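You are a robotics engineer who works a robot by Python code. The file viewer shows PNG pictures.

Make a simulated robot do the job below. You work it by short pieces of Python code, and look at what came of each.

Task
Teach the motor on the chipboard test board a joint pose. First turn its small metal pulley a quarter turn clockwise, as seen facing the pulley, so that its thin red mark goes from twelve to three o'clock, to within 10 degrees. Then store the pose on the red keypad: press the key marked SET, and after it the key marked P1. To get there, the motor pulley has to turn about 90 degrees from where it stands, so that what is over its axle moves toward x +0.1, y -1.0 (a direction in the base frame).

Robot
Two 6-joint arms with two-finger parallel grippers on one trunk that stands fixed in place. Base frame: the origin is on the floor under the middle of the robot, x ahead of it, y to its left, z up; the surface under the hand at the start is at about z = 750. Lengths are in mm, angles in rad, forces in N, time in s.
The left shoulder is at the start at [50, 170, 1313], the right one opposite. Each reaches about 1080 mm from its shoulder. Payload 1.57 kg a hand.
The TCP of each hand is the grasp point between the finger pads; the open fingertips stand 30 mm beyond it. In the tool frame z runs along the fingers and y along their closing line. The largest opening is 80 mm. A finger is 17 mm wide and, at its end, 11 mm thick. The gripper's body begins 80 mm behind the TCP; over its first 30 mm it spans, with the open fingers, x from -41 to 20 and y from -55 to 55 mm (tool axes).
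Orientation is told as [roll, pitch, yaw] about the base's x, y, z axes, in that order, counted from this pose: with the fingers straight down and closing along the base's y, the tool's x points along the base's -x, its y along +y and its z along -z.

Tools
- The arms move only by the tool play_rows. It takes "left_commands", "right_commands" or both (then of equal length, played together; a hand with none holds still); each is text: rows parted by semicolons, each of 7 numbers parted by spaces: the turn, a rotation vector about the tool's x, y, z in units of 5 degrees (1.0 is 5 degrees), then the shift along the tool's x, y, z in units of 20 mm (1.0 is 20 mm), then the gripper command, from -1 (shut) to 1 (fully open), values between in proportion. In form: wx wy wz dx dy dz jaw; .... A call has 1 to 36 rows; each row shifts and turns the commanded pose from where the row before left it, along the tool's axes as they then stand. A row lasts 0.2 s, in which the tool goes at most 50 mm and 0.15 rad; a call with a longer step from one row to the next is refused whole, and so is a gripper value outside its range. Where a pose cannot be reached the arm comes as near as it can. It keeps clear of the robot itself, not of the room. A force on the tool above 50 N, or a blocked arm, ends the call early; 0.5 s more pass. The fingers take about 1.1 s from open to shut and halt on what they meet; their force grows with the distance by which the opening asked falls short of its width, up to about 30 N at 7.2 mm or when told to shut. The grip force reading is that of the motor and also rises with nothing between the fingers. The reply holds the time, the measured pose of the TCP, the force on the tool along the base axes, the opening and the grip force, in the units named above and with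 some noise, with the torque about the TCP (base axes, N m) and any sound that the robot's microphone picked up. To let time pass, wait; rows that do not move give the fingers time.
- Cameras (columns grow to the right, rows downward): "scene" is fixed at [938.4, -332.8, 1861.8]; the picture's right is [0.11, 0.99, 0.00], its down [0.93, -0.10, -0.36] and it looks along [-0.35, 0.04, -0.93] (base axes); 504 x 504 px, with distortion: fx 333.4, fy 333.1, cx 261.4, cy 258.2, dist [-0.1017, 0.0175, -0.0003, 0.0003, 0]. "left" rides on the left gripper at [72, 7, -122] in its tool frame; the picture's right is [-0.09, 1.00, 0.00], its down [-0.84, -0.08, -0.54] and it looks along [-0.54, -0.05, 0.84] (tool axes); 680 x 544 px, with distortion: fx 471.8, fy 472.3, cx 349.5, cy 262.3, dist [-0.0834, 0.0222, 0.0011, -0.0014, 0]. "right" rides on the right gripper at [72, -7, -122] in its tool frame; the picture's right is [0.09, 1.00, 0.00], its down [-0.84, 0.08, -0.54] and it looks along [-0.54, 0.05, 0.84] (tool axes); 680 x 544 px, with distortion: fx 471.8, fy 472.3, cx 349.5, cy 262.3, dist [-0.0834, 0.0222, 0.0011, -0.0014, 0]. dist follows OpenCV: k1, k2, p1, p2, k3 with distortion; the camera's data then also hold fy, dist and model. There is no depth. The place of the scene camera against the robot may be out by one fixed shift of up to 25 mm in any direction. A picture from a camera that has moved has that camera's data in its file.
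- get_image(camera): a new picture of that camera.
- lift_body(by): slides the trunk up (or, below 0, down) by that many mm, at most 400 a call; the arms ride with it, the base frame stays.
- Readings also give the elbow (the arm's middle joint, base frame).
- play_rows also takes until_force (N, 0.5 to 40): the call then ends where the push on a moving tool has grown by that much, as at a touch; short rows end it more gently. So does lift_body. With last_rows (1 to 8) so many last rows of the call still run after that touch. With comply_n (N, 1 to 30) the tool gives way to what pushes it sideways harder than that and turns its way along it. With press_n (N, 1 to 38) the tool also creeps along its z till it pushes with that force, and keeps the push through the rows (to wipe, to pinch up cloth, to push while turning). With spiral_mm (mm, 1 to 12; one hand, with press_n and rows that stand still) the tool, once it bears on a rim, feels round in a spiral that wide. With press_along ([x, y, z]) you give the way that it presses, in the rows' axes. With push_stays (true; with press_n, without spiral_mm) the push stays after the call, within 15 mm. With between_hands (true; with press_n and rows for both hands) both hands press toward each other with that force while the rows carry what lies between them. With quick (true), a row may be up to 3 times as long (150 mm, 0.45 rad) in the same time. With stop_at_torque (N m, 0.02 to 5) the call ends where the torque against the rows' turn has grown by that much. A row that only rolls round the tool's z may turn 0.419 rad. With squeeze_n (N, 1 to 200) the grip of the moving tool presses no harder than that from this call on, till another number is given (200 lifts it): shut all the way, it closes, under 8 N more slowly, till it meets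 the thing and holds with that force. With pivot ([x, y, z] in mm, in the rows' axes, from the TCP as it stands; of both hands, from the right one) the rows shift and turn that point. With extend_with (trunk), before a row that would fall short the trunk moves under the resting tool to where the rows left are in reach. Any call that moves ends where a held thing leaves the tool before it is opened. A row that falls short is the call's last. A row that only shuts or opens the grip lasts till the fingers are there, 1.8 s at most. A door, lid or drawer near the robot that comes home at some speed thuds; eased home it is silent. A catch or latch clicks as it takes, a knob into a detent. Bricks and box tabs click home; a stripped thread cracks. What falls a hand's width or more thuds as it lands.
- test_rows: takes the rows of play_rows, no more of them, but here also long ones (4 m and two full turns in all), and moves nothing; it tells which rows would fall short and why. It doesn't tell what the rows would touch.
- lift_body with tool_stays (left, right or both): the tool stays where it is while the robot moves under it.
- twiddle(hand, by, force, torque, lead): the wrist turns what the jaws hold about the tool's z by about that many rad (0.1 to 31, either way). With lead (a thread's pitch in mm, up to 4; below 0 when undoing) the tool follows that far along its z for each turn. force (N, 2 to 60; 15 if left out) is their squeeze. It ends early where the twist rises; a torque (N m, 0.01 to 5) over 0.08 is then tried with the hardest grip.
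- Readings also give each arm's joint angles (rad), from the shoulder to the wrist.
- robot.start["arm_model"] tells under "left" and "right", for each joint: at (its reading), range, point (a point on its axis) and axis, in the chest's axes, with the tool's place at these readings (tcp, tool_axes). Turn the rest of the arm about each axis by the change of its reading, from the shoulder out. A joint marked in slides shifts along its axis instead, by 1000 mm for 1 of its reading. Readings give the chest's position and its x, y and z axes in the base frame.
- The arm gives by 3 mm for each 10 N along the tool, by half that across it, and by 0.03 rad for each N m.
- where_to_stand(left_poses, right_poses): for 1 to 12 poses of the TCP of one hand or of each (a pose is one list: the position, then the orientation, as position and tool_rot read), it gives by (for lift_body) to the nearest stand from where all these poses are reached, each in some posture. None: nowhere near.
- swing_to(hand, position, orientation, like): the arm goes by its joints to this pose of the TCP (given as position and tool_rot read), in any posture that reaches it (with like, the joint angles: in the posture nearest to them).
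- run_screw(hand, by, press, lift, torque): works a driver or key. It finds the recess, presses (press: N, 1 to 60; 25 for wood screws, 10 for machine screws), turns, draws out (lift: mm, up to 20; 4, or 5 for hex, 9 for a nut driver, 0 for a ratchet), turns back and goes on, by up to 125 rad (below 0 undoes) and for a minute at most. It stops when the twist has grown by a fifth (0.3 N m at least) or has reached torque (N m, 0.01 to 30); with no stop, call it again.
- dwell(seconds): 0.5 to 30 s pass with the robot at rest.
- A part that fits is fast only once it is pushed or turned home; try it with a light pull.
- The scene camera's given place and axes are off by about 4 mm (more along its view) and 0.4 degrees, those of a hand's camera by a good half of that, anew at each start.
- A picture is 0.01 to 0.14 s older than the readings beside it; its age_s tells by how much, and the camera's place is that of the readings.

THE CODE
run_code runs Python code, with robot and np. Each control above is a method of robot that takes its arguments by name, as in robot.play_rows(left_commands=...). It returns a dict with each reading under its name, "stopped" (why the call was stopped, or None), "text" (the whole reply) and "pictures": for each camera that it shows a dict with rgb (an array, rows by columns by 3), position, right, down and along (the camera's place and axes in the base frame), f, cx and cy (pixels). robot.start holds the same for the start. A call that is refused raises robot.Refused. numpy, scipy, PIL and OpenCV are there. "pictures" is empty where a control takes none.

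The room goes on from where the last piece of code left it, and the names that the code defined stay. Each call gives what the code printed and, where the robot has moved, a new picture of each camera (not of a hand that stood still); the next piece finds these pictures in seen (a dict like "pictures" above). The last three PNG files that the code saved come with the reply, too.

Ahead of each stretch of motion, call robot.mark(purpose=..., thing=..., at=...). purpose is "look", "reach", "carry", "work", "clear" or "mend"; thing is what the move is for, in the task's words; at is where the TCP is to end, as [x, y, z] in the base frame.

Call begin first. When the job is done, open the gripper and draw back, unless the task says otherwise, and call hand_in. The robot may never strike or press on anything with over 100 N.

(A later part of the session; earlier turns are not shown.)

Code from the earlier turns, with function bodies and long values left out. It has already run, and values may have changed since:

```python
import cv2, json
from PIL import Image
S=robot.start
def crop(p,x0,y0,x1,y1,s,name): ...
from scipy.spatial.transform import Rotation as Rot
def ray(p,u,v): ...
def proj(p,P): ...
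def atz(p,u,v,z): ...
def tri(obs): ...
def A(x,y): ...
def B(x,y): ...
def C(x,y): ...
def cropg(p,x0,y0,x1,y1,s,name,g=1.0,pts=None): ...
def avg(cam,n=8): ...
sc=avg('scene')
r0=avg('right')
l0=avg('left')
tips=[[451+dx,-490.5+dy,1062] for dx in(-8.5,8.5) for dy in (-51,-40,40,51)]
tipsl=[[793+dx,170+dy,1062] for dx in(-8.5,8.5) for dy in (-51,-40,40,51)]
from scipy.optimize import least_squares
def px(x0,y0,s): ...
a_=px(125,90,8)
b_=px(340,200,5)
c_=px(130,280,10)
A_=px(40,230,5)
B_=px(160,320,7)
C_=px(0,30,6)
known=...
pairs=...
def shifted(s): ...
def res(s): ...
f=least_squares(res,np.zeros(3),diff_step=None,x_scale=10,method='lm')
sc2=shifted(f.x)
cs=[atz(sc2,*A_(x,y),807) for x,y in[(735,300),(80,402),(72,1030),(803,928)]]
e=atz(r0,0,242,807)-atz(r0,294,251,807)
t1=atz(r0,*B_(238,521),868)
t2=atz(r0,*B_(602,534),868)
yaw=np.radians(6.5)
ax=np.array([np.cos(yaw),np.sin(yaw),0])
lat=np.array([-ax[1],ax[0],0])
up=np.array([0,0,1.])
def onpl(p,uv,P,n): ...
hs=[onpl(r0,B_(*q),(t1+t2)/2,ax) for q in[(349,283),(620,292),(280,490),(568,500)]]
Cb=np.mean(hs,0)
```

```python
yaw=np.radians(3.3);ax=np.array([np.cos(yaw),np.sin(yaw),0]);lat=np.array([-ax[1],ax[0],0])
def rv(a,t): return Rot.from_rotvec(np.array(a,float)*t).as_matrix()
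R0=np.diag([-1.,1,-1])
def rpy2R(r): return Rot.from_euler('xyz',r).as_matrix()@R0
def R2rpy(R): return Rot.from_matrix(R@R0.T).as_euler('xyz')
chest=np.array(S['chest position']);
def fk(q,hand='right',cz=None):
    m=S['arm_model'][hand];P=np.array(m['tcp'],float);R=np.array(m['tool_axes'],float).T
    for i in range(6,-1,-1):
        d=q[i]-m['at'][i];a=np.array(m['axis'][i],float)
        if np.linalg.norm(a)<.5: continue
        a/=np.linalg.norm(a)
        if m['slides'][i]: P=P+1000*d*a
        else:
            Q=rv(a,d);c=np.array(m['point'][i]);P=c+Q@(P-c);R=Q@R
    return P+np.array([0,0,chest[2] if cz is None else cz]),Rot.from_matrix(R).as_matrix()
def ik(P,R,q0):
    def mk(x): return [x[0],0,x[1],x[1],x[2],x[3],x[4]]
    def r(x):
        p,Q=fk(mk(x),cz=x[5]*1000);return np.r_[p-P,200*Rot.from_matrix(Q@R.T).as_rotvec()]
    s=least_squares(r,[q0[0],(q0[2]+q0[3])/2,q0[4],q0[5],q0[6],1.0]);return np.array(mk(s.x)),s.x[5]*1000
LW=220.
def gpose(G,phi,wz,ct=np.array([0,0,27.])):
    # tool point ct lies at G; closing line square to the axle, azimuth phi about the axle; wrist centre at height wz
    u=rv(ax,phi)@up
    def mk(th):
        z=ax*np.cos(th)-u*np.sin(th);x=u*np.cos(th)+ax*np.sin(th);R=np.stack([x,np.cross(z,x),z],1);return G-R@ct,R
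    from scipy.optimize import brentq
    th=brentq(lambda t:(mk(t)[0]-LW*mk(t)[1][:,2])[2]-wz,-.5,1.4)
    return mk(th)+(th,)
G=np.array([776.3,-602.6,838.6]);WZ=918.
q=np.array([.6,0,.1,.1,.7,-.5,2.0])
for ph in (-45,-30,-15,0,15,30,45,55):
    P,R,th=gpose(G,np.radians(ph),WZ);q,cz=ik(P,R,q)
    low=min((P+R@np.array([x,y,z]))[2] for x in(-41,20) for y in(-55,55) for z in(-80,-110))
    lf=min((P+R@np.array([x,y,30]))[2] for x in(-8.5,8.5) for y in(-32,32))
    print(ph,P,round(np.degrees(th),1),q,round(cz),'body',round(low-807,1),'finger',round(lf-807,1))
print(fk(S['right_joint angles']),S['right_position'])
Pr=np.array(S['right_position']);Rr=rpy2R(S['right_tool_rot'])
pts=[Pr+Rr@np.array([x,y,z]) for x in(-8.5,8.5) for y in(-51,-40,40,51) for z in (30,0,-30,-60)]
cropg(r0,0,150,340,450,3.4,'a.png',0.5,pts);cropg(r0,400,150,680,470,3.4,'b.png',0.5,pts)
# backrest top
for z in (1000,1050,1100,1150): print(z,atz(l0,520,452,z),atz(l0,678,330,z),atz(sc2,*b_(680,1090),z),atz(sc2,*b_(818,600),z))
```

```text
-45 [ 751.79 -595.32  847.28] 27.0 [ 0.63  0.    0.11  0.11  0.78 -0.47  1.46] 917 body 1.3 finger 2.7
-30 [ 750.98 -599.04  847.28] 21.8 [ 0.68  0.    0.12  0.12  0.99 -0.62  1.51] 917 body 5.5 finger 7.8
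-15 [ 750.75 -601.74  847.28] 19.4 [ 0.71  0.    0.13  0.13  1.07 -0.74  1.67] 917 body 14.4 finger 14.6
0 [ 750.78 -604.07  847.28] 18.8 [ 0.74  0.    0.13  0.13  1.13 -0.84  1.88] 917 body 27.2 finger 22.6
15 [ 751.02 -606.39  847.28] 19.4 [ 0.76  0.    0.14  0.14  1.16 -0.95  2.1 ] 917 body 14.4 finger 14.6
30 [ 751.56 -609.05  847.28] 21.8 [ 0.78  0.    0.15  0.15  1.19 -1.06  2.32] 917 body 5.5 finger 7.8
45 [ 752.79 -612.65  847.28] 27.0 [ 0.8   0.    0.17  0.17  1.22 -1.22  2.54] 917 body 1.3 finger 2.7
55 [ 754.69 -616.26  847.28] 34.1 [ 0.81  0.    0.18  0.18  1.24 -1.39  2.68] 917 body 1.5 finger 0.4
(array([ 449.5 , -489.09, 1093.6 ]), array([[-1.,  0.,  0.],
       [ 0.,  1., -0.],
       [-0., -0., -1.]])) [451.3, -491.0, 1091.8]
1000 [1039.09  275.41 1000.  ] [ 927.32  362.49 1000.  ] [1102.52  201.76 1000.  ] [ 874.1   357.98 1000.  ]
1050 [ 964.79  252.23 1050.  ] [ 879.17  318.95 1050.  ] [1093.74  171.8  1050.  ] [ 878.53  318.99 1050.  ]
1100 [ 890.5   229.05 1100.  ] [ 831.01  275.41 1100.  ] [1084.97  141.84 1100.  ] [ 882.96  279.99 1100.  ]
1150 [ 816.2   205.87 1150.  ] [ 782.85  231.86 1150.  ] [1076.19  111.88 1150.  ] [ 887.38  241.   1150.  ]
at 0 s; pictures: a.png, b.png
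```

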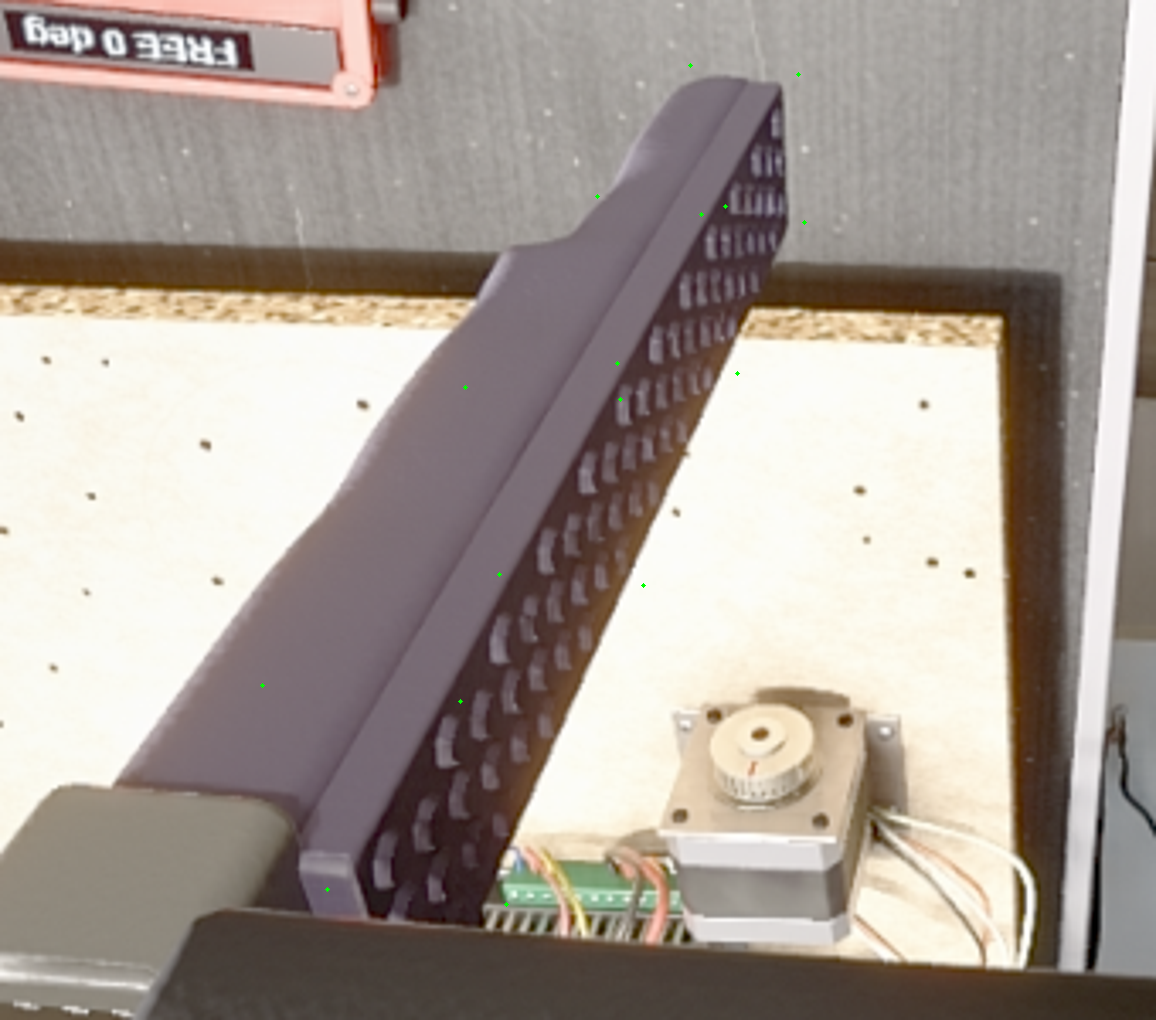

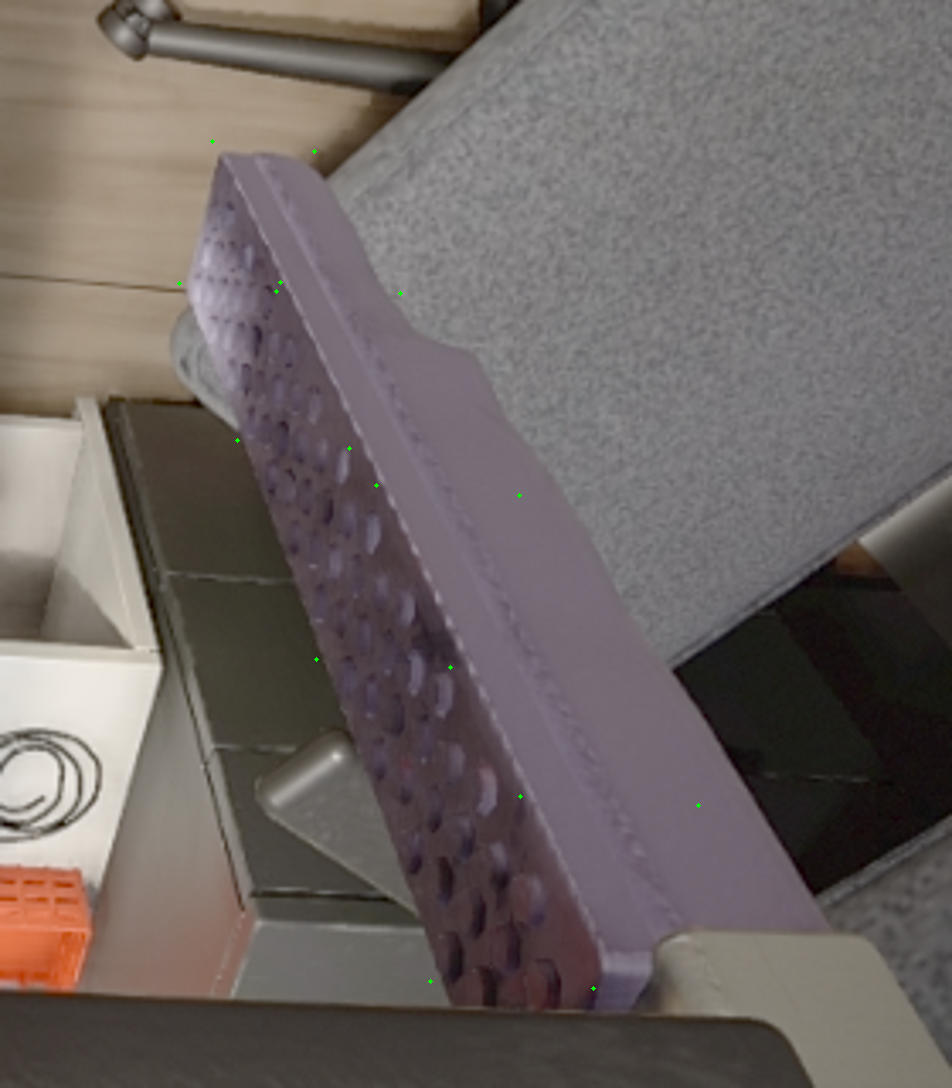

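```python
def pose(r,h='right'): return np.array(r[h+'_position'],float),rpy2R(r[h+'_tool_rot'])
def rows(start,poses,jaw):
    P,R=start;out=[]
    for i,(p,Q) in enumerate(poses):
        w=Rot.from_matrix(R.T@Q).as_rotvec()/np.radians(5);d=R.T@(p-P)/20
        j=jaw[i] if hasattr(jaw,'__len__') else jaw
        out.append(' '.join('%.4f'%v for v in [*w,*d,j]));P,R=p,Q
    return '; '.join(out)
def steps(start,poses):
    L=[start]+list(poses)
    return max(np.linalg.norm(b[0]-a[0]) for a,b in zip(L,L[1:])),max(Rot.from_matrix(a[1].T@b[1]).magnitude() for a,b in zip(L,L[1:]))
def ease(n,r=.25):
    t=(np.arange(n)+.5)/n;v=np.minimum(1,np.minimum(t,1-t)/r);v=np.sin(v*np.pi/2);s=np.cumsum(v);return s/s[-1]
WZ=928.;WZ0=S['right_position'][2]+LW
ph0=np.radians(-45)
Ppre,Rpre,th=gpose(G-40*ax+30*(rv(ax,ph0)@up),ph0,WZ)
Phigh=Ppre+[0,0,WZ0-WZ]
def jpath(start,q0,end,q1g,ss):
    # joint-space path, wrist centre kept level
    qa,za=ik(*start,q0);qb,zb=ik(*end,q1g)
    return [fk(qa+(qb-qa)*s,cz=za+(zb-za)*s) for s in ss],qb
ss=ease(24)
pr,q1=jpath(pose(S),S['right_joint angles'],(Phigh,Rpre),[.6,0,.1,.1,.8,-.4,1.4],ss)
print(Ppre,np.degrees(th),q1,steps(pose(S),pr))
Pl,Rl=pose(S,'left');Pl1=np.array([425,350,Pl[2]]);Pc=np.array([520,170,Pl[2]])
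pl=[((1-s)**2*Pl+2*s*(1-s)*Pc+s*s*Pl1,Rl) for s in ss];print(steps((Pl,Rl),pl))
rc=rows(pose(S),pr,[1+(0.025-1)*min(1,s*1.5) for s in ss]);lc=rows((Pl,Rl),pl,1)
print(robot.test_rows(left_commands=lc,right_commands=rc)['text'])
```

```text
[ 709.9  -577.71  867.27] 22.97986768704327 [ 0.67  0.    0.09  0.09  0.97 -0.51  1.28] (np.float64(18.49908979942734), 0.14958860920807038)
(np.float64(24.705522702016943), 0.0)
every row is in reach
at 0 s; pictures: scene
```

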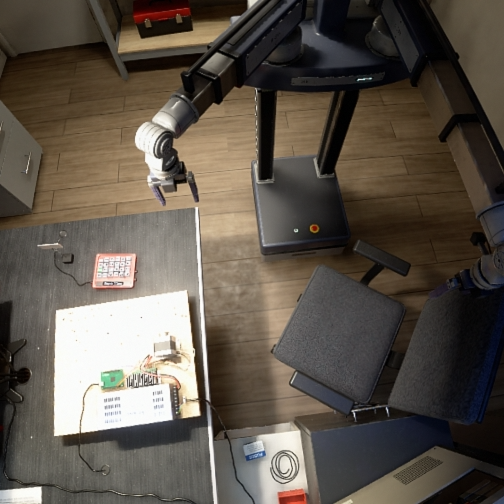

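```python
robot.mark(purpose='reach',thing='motor pulley',at=[float(v) for v in Ppre])
r=robot.play_rows(left_commands=lc,right_commands=rc);print(r['text']);print(Phigh,R2rpy(Rpre))
rA=r
```

```text
time_s: 5.3
left_position: [424.0, 349.1, 1091.7]
left_tool_rot: [0.0, 0.001, -0.001]
left_contact_force: [-0.6, 0.2, 0.2]
left_wrist_torque: [-0.02, 0.01, -0.01]
left_finger_gap: 79.9
left_grasp_force: 0.1
left_joint angles: [0.45, 0.0, 0.002, 0.012, 0.0, -1.571, -0.45]
left_elbow: [334.9, 305.8, 1312.6]
right_position: [709.7, -577.7, 1251.2]
right_tool_rot: [1.199, 0.708, -2.047]
right_contact_force: [-0.5, 0.1, -0.3]
right_wrist_torque: [0.03, -0.02, 0.0]
right_finger_gap: 42.1
right_grasp_force: 0.0
right_joint angles: [0.67, 0.0, 0.089, 0.089, 0.979, -0.518, 1.271]
right_elbow: [425.3, -464.6, 1311.6]
left joints allow a turn about the tool's z of: [2.443, -3.316]
right joints allow a turn about the tool's z of: [1.745, -4.189]
trunk travel left (down, up): [-818.0, 152.0]
chest position: [-0.5, 0.1, 1312.4]
chest axes: [[1.0, 0.0, -0.0002], [0.0, 1.0, 0.0003], [0.0002, -0.0003, 1.0]]
[ 709.9  -577.71 1251.07] [ 1.2   0.71 -2.05]
at 5 s; pictures: scene, right, left
```

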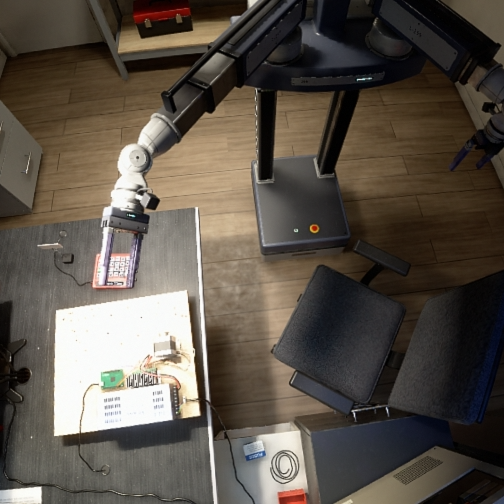

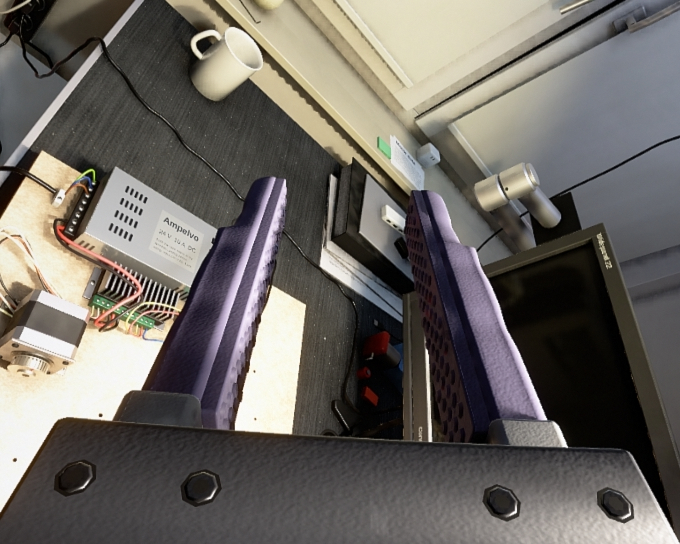

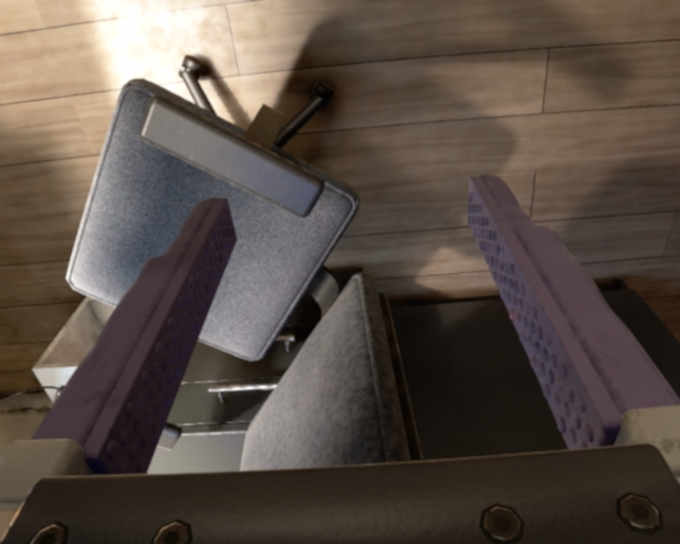

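```python
r1=avg('right');l1=seen['left']
print('armrest',tri([(l1,141,136),(sc2,*b_(68,250))]),tri([(l1,324,181),(sc2,*b_(355,325))]))
def model(Cb,ax=ax,d=11.8,rad=17.5):
    lat=np.cross(up,ax)
    pts=[Cb+a*28.4*lat+b*28.4*up for a in(-1,1) for b in(-1,1)]+[Cb+a*23.2*lat+b*23.2*up for a in(-1,1) for b in(-1,1)]
    pts+=[Cb-d*ax+rad*(np.cos(t)*lat+np.sin(t)*up) for t in np.arange(0,6.28,np.pi/12)]
    return pts
cropg(r1,0,280,110,390,9,'a.png',1.2,model(Cb))
cropg(r1,0,130,340,450,3,'b.png',1.2,cs)
cropg(avg('scene'),85,110,195,300,6,'c.png',.8)
```

```text
armrest (array([500.14,  93.45, 669.92]), [0.1, 0.1]) (array([583.38, 305.74, 665.64]), [3.8, 3.8])
at 5 s; pictures: a.png, b.png, c.png
```

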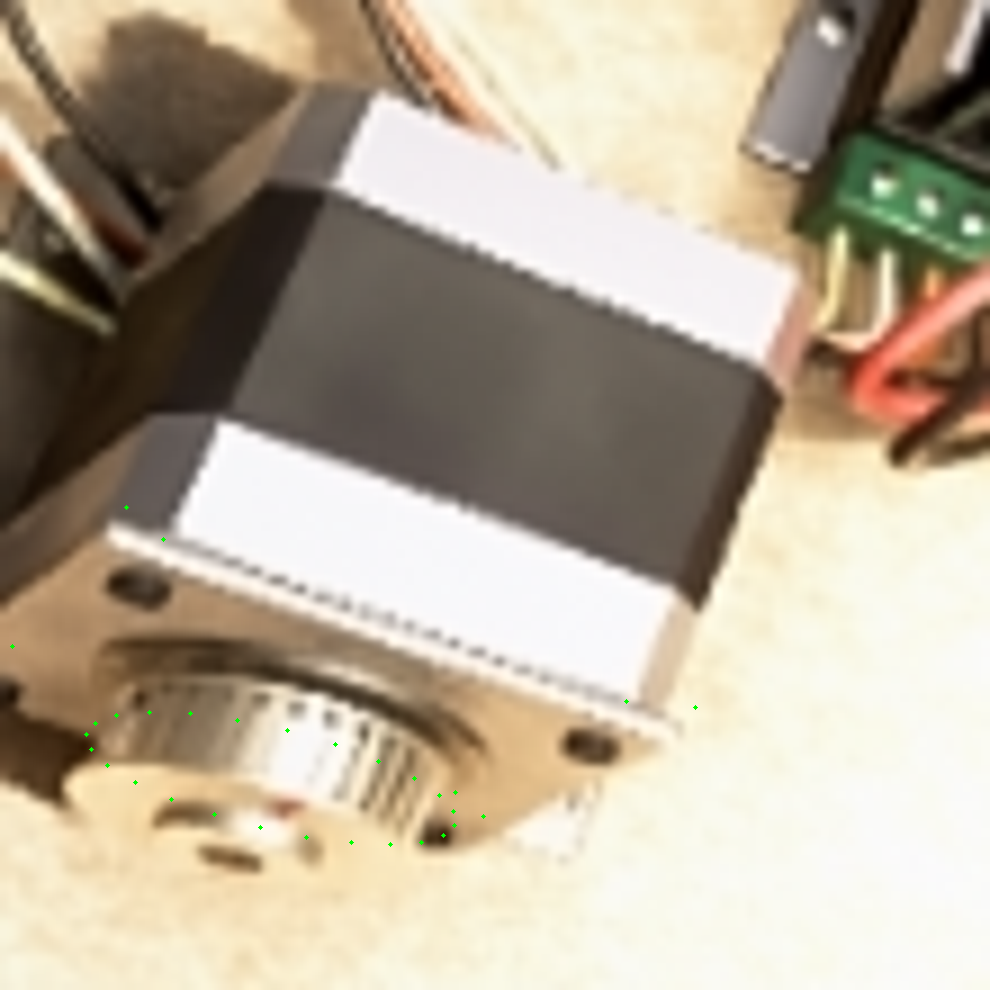

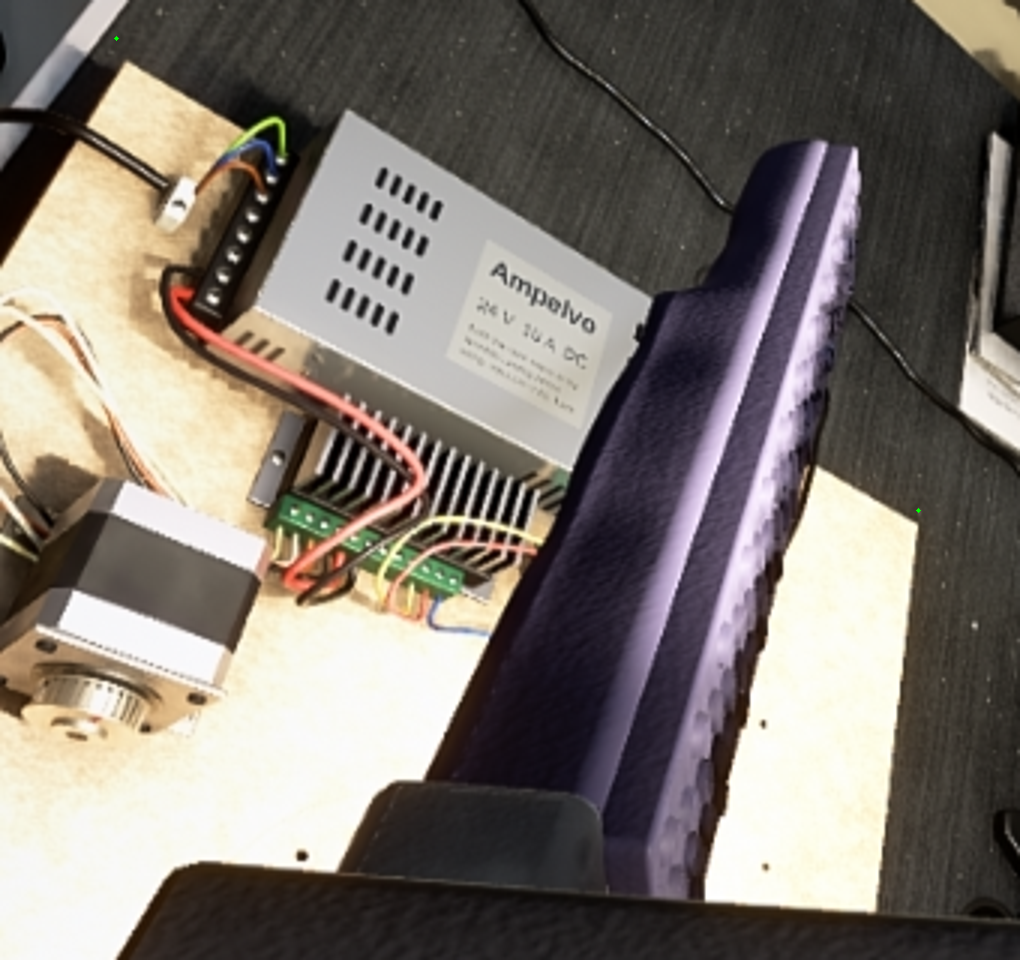

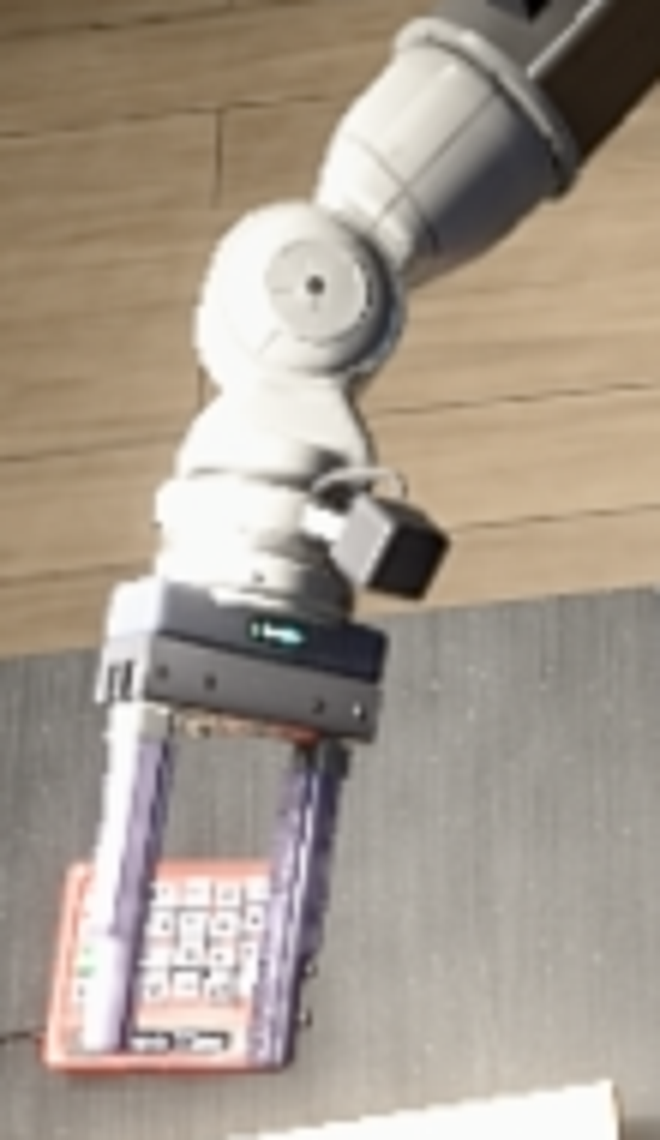

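```python
D_=px(0,280,9);E_=px(190,345,14)
obs={'TL':[(r0,*E_(720,652)),(r1,*D_(140,587))],'TR':[(r0,*E_(140,630)),(r1,*D_(591,745))],'BR':[(r0,*E_(281,216)),(r1,*D_(435,833))],'BL':[(r0,*E_(819,237))],
'shaft':[(r0,*E_(469,290)),(r1,*D_(230,858))],'m1':[(r0,*B_(580,602)),(r1,*D_(222,417))],'m2':[(r0,*B_(590,706)),(r1,*D_(332,187))]}
for k,v in obs.items():
    if len(v)>1: print(k,tri(v))
F_=px(0,130,3)
print(tri([(r1,*F_(127,61)),(sc2,*A_(803,928))]),tri([(r1,*F_(302,855)),(sc2,*c_(113,374))]))
```

```text
TL (array([ 776.73, -578.  ,  867.79]), [0.2, 0.2])
TR (array([ 778.87, -622.48,  867.94]), [0.0, 0.0])
BR (array([ 779.3 , -623.07,  822.85]), [0.5, 0.5])
shaft (array([ 762.68, -601.1 ,  845.45]), [0.0, 0.0])
m1 (array([ 792.76, -576.14,  873.85]), [0.4, 0.4])
m2 (array([ 819.02, -575.51,  872.87]), [0.2, 0.2])
(array([1022.93, -511.09,  795.27]), [2.9, 2.9]) (array([ 732.85, -648.55,  915.44]), [3.6, 3.6])
at 5 s; pictures: none, as the robot has not moved
```

```python
WZ=933.
robot.mark(purpose='reach',thing='motor pulley',at=[float(v) for v in Ppre+[0,0,5]])
r=robot.lift_body(by=float(WZ-WZ0));print(r['text']);rB=r
r2=avg('right')
cropg(r2,200,60,480,340,4,'a.png',1.0)
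```

```text
time_s: 10.0
left_position: [424.0, 348.9, 712.6]
left_tool_rot: [0.0, 0.001, -0.001]
left_contact_force: [-0.3, 0.2, -0.1]
left_wrist_torque: [0.0, -0.01, -0.04]
left_finger_gap: 79.9
left_grasp_force: 0.1
left_joint angles: [0.447, 0.0, 0.002, 0.012, 0.0, -1.571, -0.447]
left_elbow: [333.5, 305.9, 934.3]
right_position: [709.2, -577.6, 872.3]
right_tool_rot: [1.198, 0.704, -2.049]
right_contact_force: [0.5, 0.1, 0.6]
right_wrist_torque: [-0.04, -0.03, 0.01]
right_finger_gap: 42.1
right_grasp_force: 0.1
right_joint angles: [0.67, 0.0, 0.089, 0.089, 0.976, -0.517, 1.272]
right_elbow: [424.6, -469.4, 932.0]
trunk travel left (down, up): [-439.0, 531.0]
chest position: [-0.8, 0.7, 933.8]
chest axes: [[1.0, 0.0, -0.0001], [0.0, 1.0, 0.0003], [0.0001, -0.0003, 1.0]]
at 10 s; pictures: scene, right, left, a.png
```

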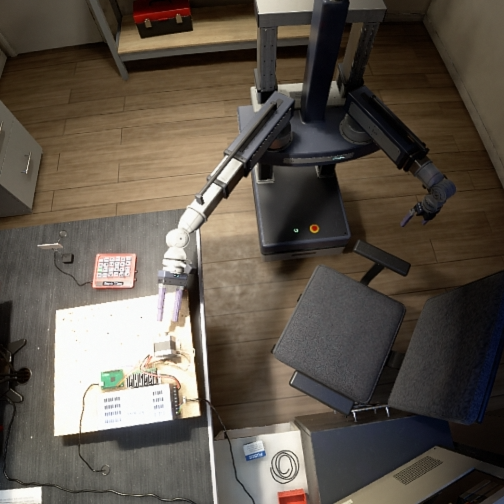

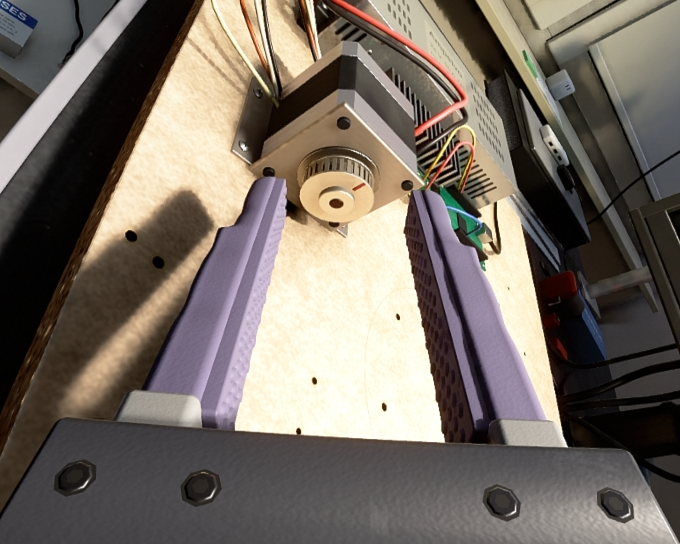

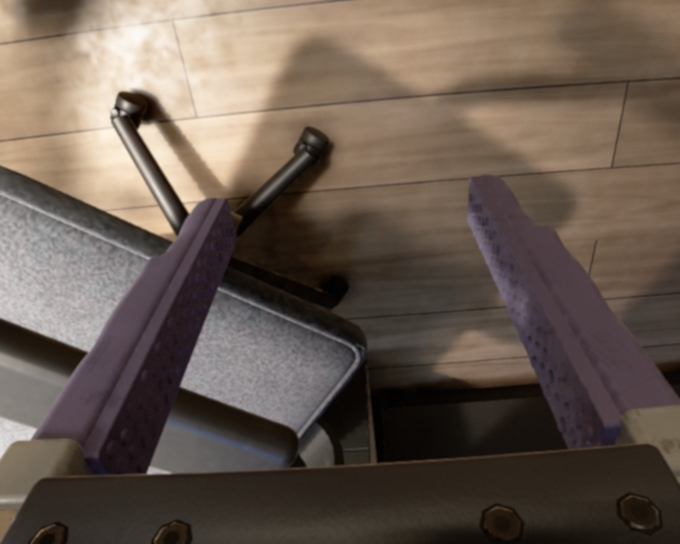

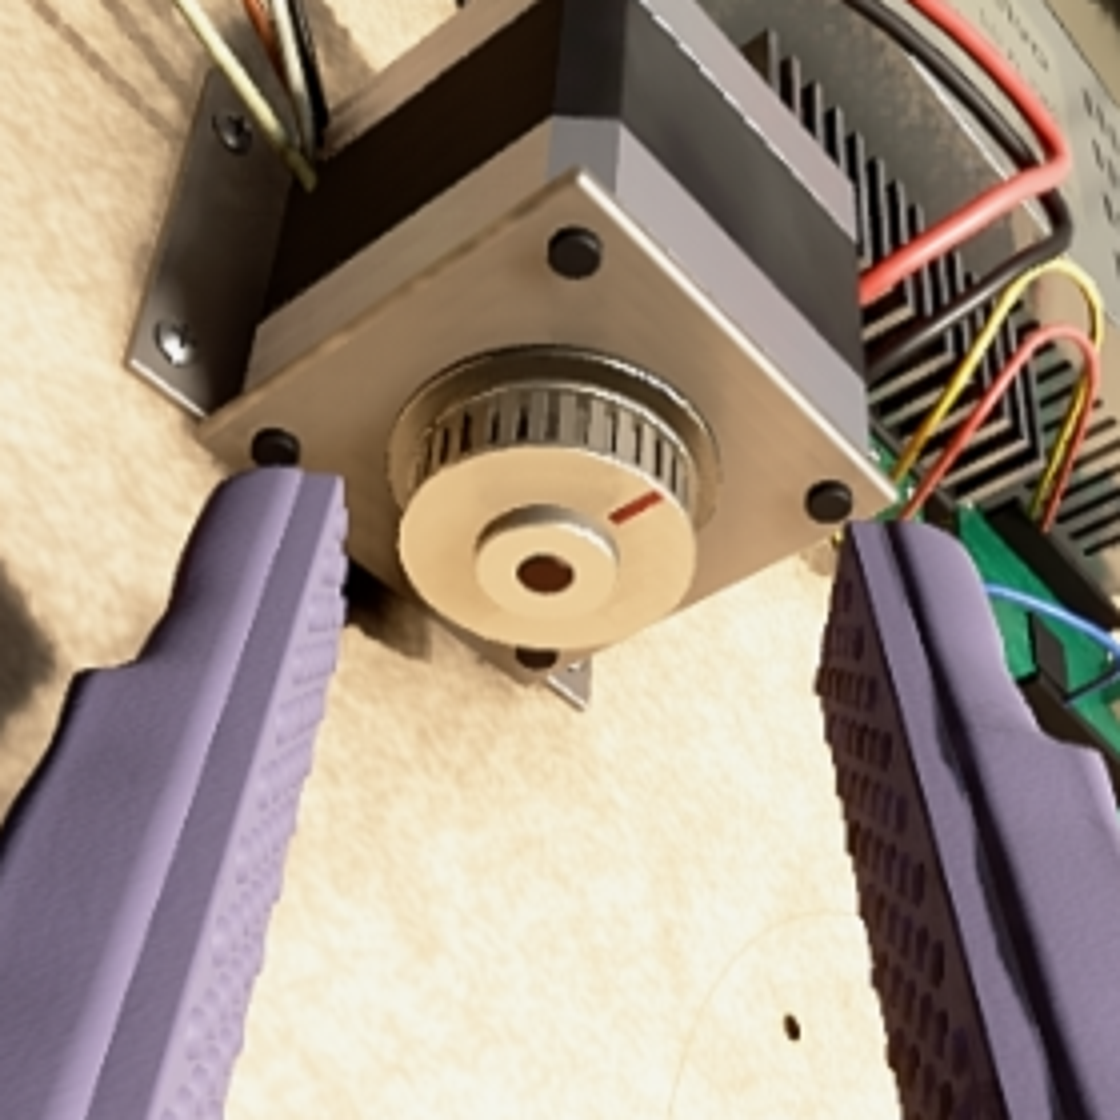

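```python
G_=px(200,60,4);H_=px(0,150,3.4);I_=px(400,150,3.4)
def camc(p,R,e):
    # camera p on a tool of orientation R, with mount error e (tool axes)
    q=dict(p);dR=R@Rot.from_rotvec(e[3:6]).as_matrix()@R.T
    q['position']=np.array(p['position'])+R@e[:3]
    for k in('right','down','along'):q[k]=dR@np.array(p[k])
    return q
views=[(r0,pose(S)),(r1,pose(rA)),(r2,pose(rB))]
O=[(0,'TL',E_(720,652)),(0,'TR',E_(140,630)),(0,'BR',E_(281,216)),(0,'BL',E_(819,237)),(0,'sh',E_(469,290)),(0,'cTL',E_(783,718)),(0,'cTR',E_(53,686)),
(1,'TL',D_(140,587)),(1,'TR',D_(591,745)),(1,'BR',D_(435,833)),(1,'sh',D_(230,858)),(1,'cTL',D_(107,540)),(1,'cTR',D_(668,743)),
(2,'TL',G_(575,252)),(2,'TR',G_(828,501)),(2,'BL',G_(275,447)),(2,'BR',G_(537,654)),(2,'sh',G_(545,573)),(2,'cTL',G_(579,180)),(2,'cTR',G_(897,502)),
(0,'m1',B_(580,602)),(1,'m1',D_(222,417)),(2,'m1',G_(621,120)),
(0,'f1',B_(733,287)),(2,'f1',G_(129,360)),(0,'f2',B_(264,280)),(2,'f2',G_(587,705)),
(0,'h1',H_(932,562)),(2,'h1',(158,262)),(0,'h2',H_(969,573)),(2,'h2',(131,235.5)),
(0,'fa',H_(781,85)),(0,'fb',I_(220,155)),(0,'fc',H_(788,225)),(0,'fd',I_(188,288)),(2,'fa',G_(342,477)),(2,'fb',G_(852,520)),(2,'fd',G_(818,690))]
rim=[(2,G_(*q)) for q in[(399,540),(697,552),(550,446),(440,470),(660,480),(560,648),(440,614)]]+[(0,E_(*q)) for q in[(264,340),(690,300),(500,171),(440,476)]]
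gaps=[79.9,42.1,42.1]
def unpack(x):
    return dict(e=x[:6],C=x[6:9],yaw=x[9],b=x[10],w=x[11],dsh=x[12],df=x[13],rad=x[14],tip=x[15],gx=x[16],free=x[17:32].reshape(5,3),ve=x[32:].reshape(-1,6))
def cam_i(m,i): return camc(views[i][0],views[i][1][1],m['e']+m['ve'][i])
def resid(x):
    m=unpack(x);a=np.array([np.cos(m['yaw']),np.sin(m['yaw']),0]);l=np.cross(up,a);C=m['C'];b=m['b'];w=m['w']
    pt={'TL':C+b*l+b*up-.5*a,'TR':C-b*l+b*up-.5*a,'BL':C+b*l-b*up-.5*a,'BR':C-b*l-b*up-.5*a,'sh':C-m['dsh']*a,'cTL':C+w*l+w*up,'cTR':C-w*l+w*up}
    pt.update(zip(['m1','f1','f2','h1','h2'],m['free']))
    cams=[cam_i(m,i) for i in range(len(views))];r=[]
    for i,k,uv in O:
        if k in('fa','fb','fc','fd'):
            P,R=views[i][1];X=P+R@np.array([8.3 if k in('fa','fb') else -8.3,(gaps[i]/2+m['gx'])*(-1 if k in('fa','fc') else 1),m['tip']])
        else: X=pt[k]
        r+=list((proj(cams[i],X)[0]-uv)/.5)
    for i,uv in rim:
        F=C-m['df']*a;r.append((np.linalg.norm(onpl(cams[i],uv,F,a)-F)-m['rad'])/.3)
    r+=list(m['e'][:3]/2)+list(m['e'][3:]/.004)+[(m['tip']-30)/.7,m['gx']/1.5]
    r+=list((m['ve'][:,:3]/.4).ravel())+list((m['ve'][:,3:]/.002).ravel())
    return np.array(r)
x0=np.r_[np.zeros(6),780,-601,843,.058,22.5,28,16,12,17,30,0,793,-576,873,780,-560,812,785,-640,812,740,-560,810,740,-540,810,np.zeros(18)]
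f=least_squares(resid,x0,x_scale='jac');m=unpack(f.x);np.set_printoptions(precision=3)
print(m,np.degrees(m['yaw']));print(np.round(f.fun,1));print(np.sqrt(np.diag(np.linalg.inv(f.jac.T@f.jac)))[:17])
```

```text
{'e': array([0.215, 0.611, 1.24 , 0.   , 0.002, 0.001]), 'C': array([ 782.268, -600.91 ,  839.784]), 'yaw': np.float64(0.049244091507411596), 'b': np.float64(22.575143529516275), 'w': np.float64(28.26663291545736), 'dsh': np.float64(15.908653347704973), 'df': np.float64(12.743518674572465), 'rad': np.float64(16.614873344261383), 'tip': np.float64(29.86068417800104), 'gx': np.float64(0.9754296285087329), 'free': array([[ 796.624, -576.739,  868.322],
       [ 782.745, -560.607,  811.762],
       [ 788.981, -640.46 ,  810.821],
       [ 714.031, -549.91 ,  809.237],
       [ 717.992, -537.959,  808.778]]), 've': array([[-0.121, -0.166,  0.128,  0.   , -0.001, -0.001],
       [ 0.038, -0.055, -0.067,  0.001,  0.   ,  0.001],
       [ 0.091,  0.245, -0.011, -0.001,  0.001, -0.   ]])} 2.8214786093307045
[ 0.1  0.3  0.4  0.1  0.3  0.3  0.5  0.2  0.6  0.2 -0.3 -0.1 -0.2  0.3
  0.2 -0.7  0.8 -0.3 -1.3 -0.4  0.5 -0.3 -1.2  0.8  1.   0.8 -0.1 -0.7
  0.2 -0.1  0.   0.4 -0.2 -1.6 -0.1  0.4  1.1  0.9 -0.1  1.3 -0.6 -0.3
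 -0.1  0.  -0.1 -0.2  0.1  0.2 -0.   0.1 -0.2 -1.3  0.3 -0.6  0.1 -0.2
  0.1 -0.   0.  -0.   0.  -0.   0.6 -1.4 -0.2 -2.   0.2  2.  -0.9  1.6
 -0.9  0.2 -0.7  0.4  1.8 -0.8 -0.7  0.1 -1.1 -0.3  1.5 -0.6  0.6 -0.1
  0.2  0.3  0.2  0.1  0.3  0.6  0.   0.4  0.2 -0.2  0.7 -0.3 -0.4  0.3
  0.1 -0.1 -0.2  0.2  0.6 -0.   0.1 -0.4 -0.3  0.5  0.   0.4 -0.6  0.6
 -0. ]
[0.494 0.416 0.934 0.002 0.002 0.002 0.944 0.607 0.684 0.005 0.119 0.153
 0.264 0.185 0.109 0.57  0.18 ]
at 10 s; pictures: none, as the robot has not moved
```

```python
yaw=np.radians(3.1);ax=np.array([np.cos(yaw),np.sin(yaw),0]);lat=np.cross(up,ax)
Cb=m['C'].copy();ct=np.array([-1.5,0,27.]);G=Cb-11.3*ax
st=pose(rB);WZ=(st[0]-LW*st[1][:,2])[2];print(WZ)
Pg,Rg,th=gpose(G,ph0,WZ,ct);print(Pg,np.degrees(th))
def wpath(st,en,ss):
    Wa=st[0]-LW*st[1][:,2];Wb=en[0]-LW*en[1][:,2];w=Rot.from_matrix(en[1]@st[1].T).as_rotvec();out=[]
    for s in ss:
        R=rv(w,s)@st[1];out.append((Wa+(Wb-Wa)*s+LW*R[:,2],R))
    return out
def clear(P,R,gap):
    low=min((P+R@np.array([x,y,z]))[2] for x in(-41,20) for y in(-55,55) for z in(-80,-110))-809
    c=[P+R@np.array([x,y,30]) for x in(-8.5,8.5) for y in(-gap/2-11,gap/2+11)]
    return np.round([low,min(p[2] for p in c)-809,min((Cb-p)@ax for p in c),(G-P)@R[:,1]],1)
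pp=wpath(st,(Pg,Rg),ease(12,.35))
for p in pp: print(clear(*p,39))
for ph in (-30,0,30,45,50): print(ph,clear(*gpose(G,np.radians(ph),WZ,ct)[:2],33))
rc=rows(st,pp,-0.06);t=robot.test_rows(right_commands=rc)['text'];print(t,steps(st,pp))
if 'every row' in t and min(clear(*p,39)[:3].min() for p in pp)>2.5:
    robot.mark(purpose='reach',thing='motor pulley',at=[float(v) for v in Pg])
    r=robot.play_rows(right_commands=rc,until_force=4);print(r['text']);rC=r
    r3=avg('right');cropg(r3,220,100,480,330,4,'a.png',1.0)
```

```text
933.3787960448334
[ 748.333 -591.7    850.816] 32.055104712989674
[19.7 27.3 39.7 -3.4]
[18.9 25.8 37.3 -3.2]
[17.9 23.6 33.8 -2.9]
[16.6 21.  29.6 -2.5]
[15.2 18.3 25.4 -2.2]
[13.9 15.6 21.2 -1.8]
[12.7 12.9 17.1 -1.4]
[11.4 10.3 13.1 -1. ]
[10.2  7.8  9.3 -0.6]
[ 9.2  5.7  6.2 -0.3]
[ 8.6  4.4  4.2 -0.1]
[8.4 3.9 3.5 0. ]
-30 [12.5 10.4  4.3  0. ]
0 [34.1 23.2  4.8  0. ]
30 [12.5 10.4  4.3 -0. ]
45 [ 8.4  6.   3.5 -0. ]
50 [8.3 4.9 3.  0. ]
every row is in reach (np.float64(5.321802386556638), 0.01809626876999151)
time_s: 13.2
left_position: [424.1, 349.9, 713.2]
left_tool_rot: [0.0, 0.001, -0.001]
left_contact_force: [-0.5, 0.9, -0.1]
left_wrist_torque: [0.03, 0.02, 0.01]
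left_finger_gap: 79.9
left_grasp_force: 0.1
left_joint angles: [0.449, 0.0, 0.002, 0.012, 0.0, -1.571, -0.449]
left_elbow: [333.2, 307.1, 934.5]
right_position: [748.6, -592.4, 851.4]
right_tool_rot: [1.083, 0.647, -2.242]
right_contact_force: [0.9, -0.2, -0.3]
right_wrist_torque: [-0.01, 0.04, 0.02]
right_finger_gap: 38.1
right_grasp_force: 0.1
right_joint angles: [0.602, 0.0, 0.108, 0.108, 0.534, -0.449, 1.698]
right_elbow: [473.7, -463.9, 934.4]
right joints allow a turn about the tool's z of: [1.222, -4.712]
trunk travel left (down, up): [-439.0, 531.0]
chest position: [-0.7, 0.8, 933.6]
chest axes: [[1.0, 0.0, -0.0002], [0.0, 1.0, 0.0003], [0.0002, -0.0003, 1.0]]
at 13 s; pictures: scene, right, a.png
```

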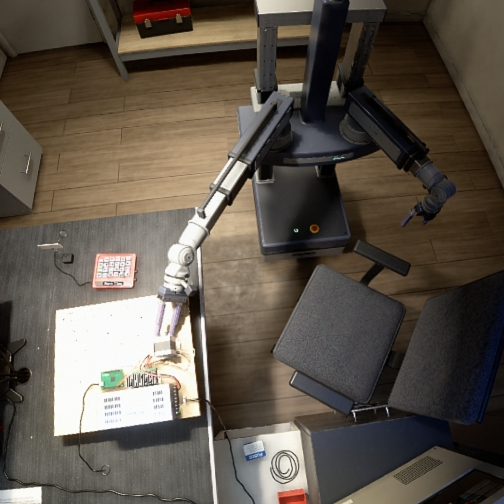

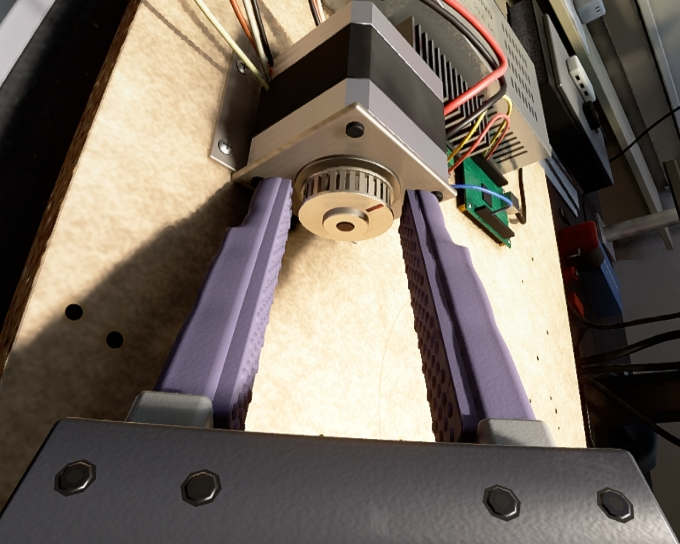

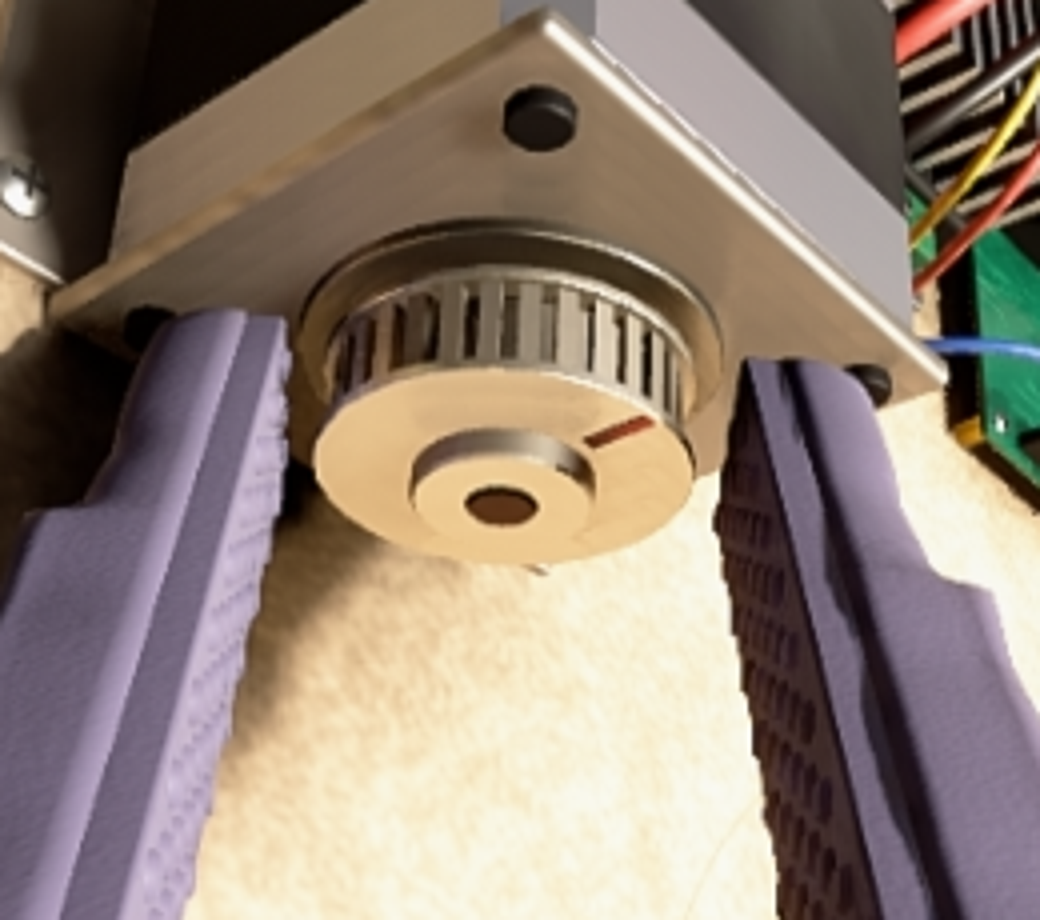

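```python
J_=px(220,100,4)
views.append((r3,pose(rC)));gaps.append(38.1)
O+=[(3,'TL',J_(540,122)),(3,'sh',J_(501,507)),(3,'cTL',J_(547,27)),(3,'cTR',J_(946,383)),(3,'fa',J_(285,319)),(3,'fb',J_(747,360)),(3,'fd',J_(716,527)),(3,'h1',(114.5,339.5)),(3,'h2',(73.5,311.5))]
rim+=[(3,J_(*q)) for q in[(314,460),(695,480),(505,367),(510,563),(370,389),(630,397)]]
f=least_squares(resid,np.r_[f.x,np.zeros(6)],x_scale='jac');m=unpack(f.x)
print({k:v for k,v in m.items() if k!='free'},np.abs(f.fun).max())
F=m['C']-m['df']*ax;P,R=pose(rC);print('face centre in tool',R.T@(F-P))
def mang(cam,uv,uvs):
    s=onpl(cam,uvs,m['C']-m['dsh']*ax,ax);p=onpl(cam,uv,F,ax)-s
    return np.degrees(np.arctan2(-p@lat,p@up)),np.hypot(p@lat,p@up)
print(mang(cam_i(m,3),J_(650,422),J_(501,507)),mang(cam_i(m,2),G_(659,496),G_(545,573)))
Cb=m['C'].copy();Gn=Cb-11.3*ax;print(G,Gn,P+R@ct)
st=(Pg,Rg)
pp=[gpose(G,ph0+np.radians(90)*s,WZ,ct)[:2] for s in ease(24,.3)]
rc=rows(st,pp,-1);print(robot.test_rows(right_commands=rc)['text'],steps(st,pp))
```

```text
{'e': array([-0.016,  0.767,  1.164, -0.002,  0.001,  0.001]), 'C': array([ 781.988, -600.965,  840.207]), 'yaw': np.float64(0.05368832124613917), 'b': np.float64(22.435948045826343), 'w': np.float64(28.38037989088551), 'dsh': np.float64(16.021442830853978), 'df': np.float64(12.778004851445433), 'rad': np.float64(16.55791808412013), 'tip': np.float64(29.678040554707), 'gx': np.float64(0.8903481376820496), 've': array([[ 0.033, -0.278,  0.274,  0.002, -0.001, -0.   ],
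       [ 0.065, -0.142, -0.123,  0.002,  0.   ,  0.002],
       [ 0.111, -0.152,  0.181, -0.002,  0.002, -0.   ],
       [-0.21 ,  0.602, -0.285, -0.003, -0.002, -0.001]])} 2.6880664256686373
face centre in tool [-2.294 -0.593 25.117]
(np.float64(3.2772712510210877), np.float64(15.33968995009266)) (np.float64(2.974520587426886), np.float64(15.235861305452538))
[ 770.985 -601.521  839.784] [ 770.704 -601.576  840.207] [ 771.277 -602.198  840.399]
every row is in reach (np.float64(1.1984540401584172), 0.08491385668471886)
at 13 s; pictures: scene
```

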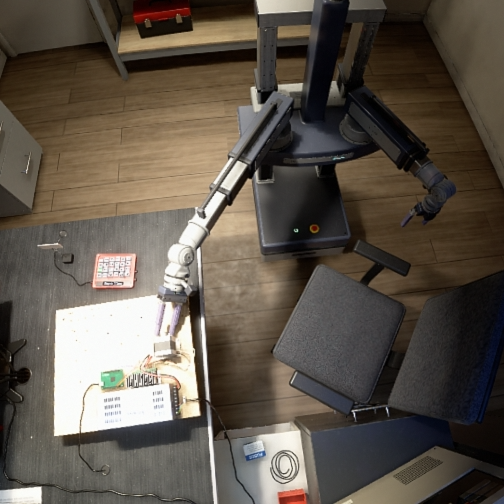

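```python
robot.mark(purpose='work',thing='motor pulley',at=[float(v) for v in pp[-1][0]])
def brief(r):
    print({k:r[k] for k in('stopped','time_s','right_position','right_tool_rot','right_contact_force','right_wrist_torque','right_finger_gap','right_grasp_force')})
r=robot.play_rows(right_commands='0 0 0 0 0 0 -1',squeeze_n=12);brief(r)
if 27<r['right_finger_gap']<36 and np.linalg.norm(r['right_contact_force'])<9:
    r=robot.play_rows(right_commands=rc,until_force=15);print(r['text'])
rD=r
r4=avg('right');cropg(r4,220,100,480,330,4,'a.png',1.0)
cropg(avg('scene'),85,245,145,295,14,'b.png',1)
```

```text
{'stopped': None, 'time_s': 14.3, 'right_position': [748.9, -591.9, 851.6], 'right_tool_rot': [1.086, 0.649, -2.241], 'right_contact_force': [2.5, -0.1, 1.4], 'right_wrist_torque': [0.0, -0.03, -0.02], 'right_finger_gap': 32.5, 'right_grasp_force': 12.0}
time_s: 19.4
left_position: [424.1, 349.8, 713.3]
left_tool_rot: [0.0, 0.001, -0.001]
left_contact_force: [-0.2, -0.3, 0.4]
left_wrist_torque: [0.0, -0.02, 0.02]
left_finger_gap: 79.9
left_grasp_force: 0.1
left_joint angles: [0.449, 0.0, 0.002, 0.012, 0.0, -1.571, -0.449]
left_elbow: [333.2, 307.1, 934.5]
right_position: [749.5, -613.9, 852.2]
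right_tool_rot: [-1.087, 0.645, 2.346]
right_contact_force: [-0.6, 1.1, 1.1]
right_wrist_torque: [0.04, 0.02, -0.06]
right_finger_gap: 32.8
right_grasp_force: 12.1
right_joint angles: [0.803, 0.0, 0.173, 0.173, 1.175, -1.293, 2.552]
right_elbow: [499.5, -636.1, 935.7]
right joints allow a turn about the tool's z of: [0.349, -5.411]
trunk travel left (down, up): [-439.0, 531.0]
chest position: [-0.8, 0.7, 933.7]
chest axes: [[1.0, -0.0001, -0.0001], [0.0001, 1.0, 0.0003], [0.0001, -0.0003, 1.0]]
at 19 s; pictures: scene, right, a.png, b.png
```

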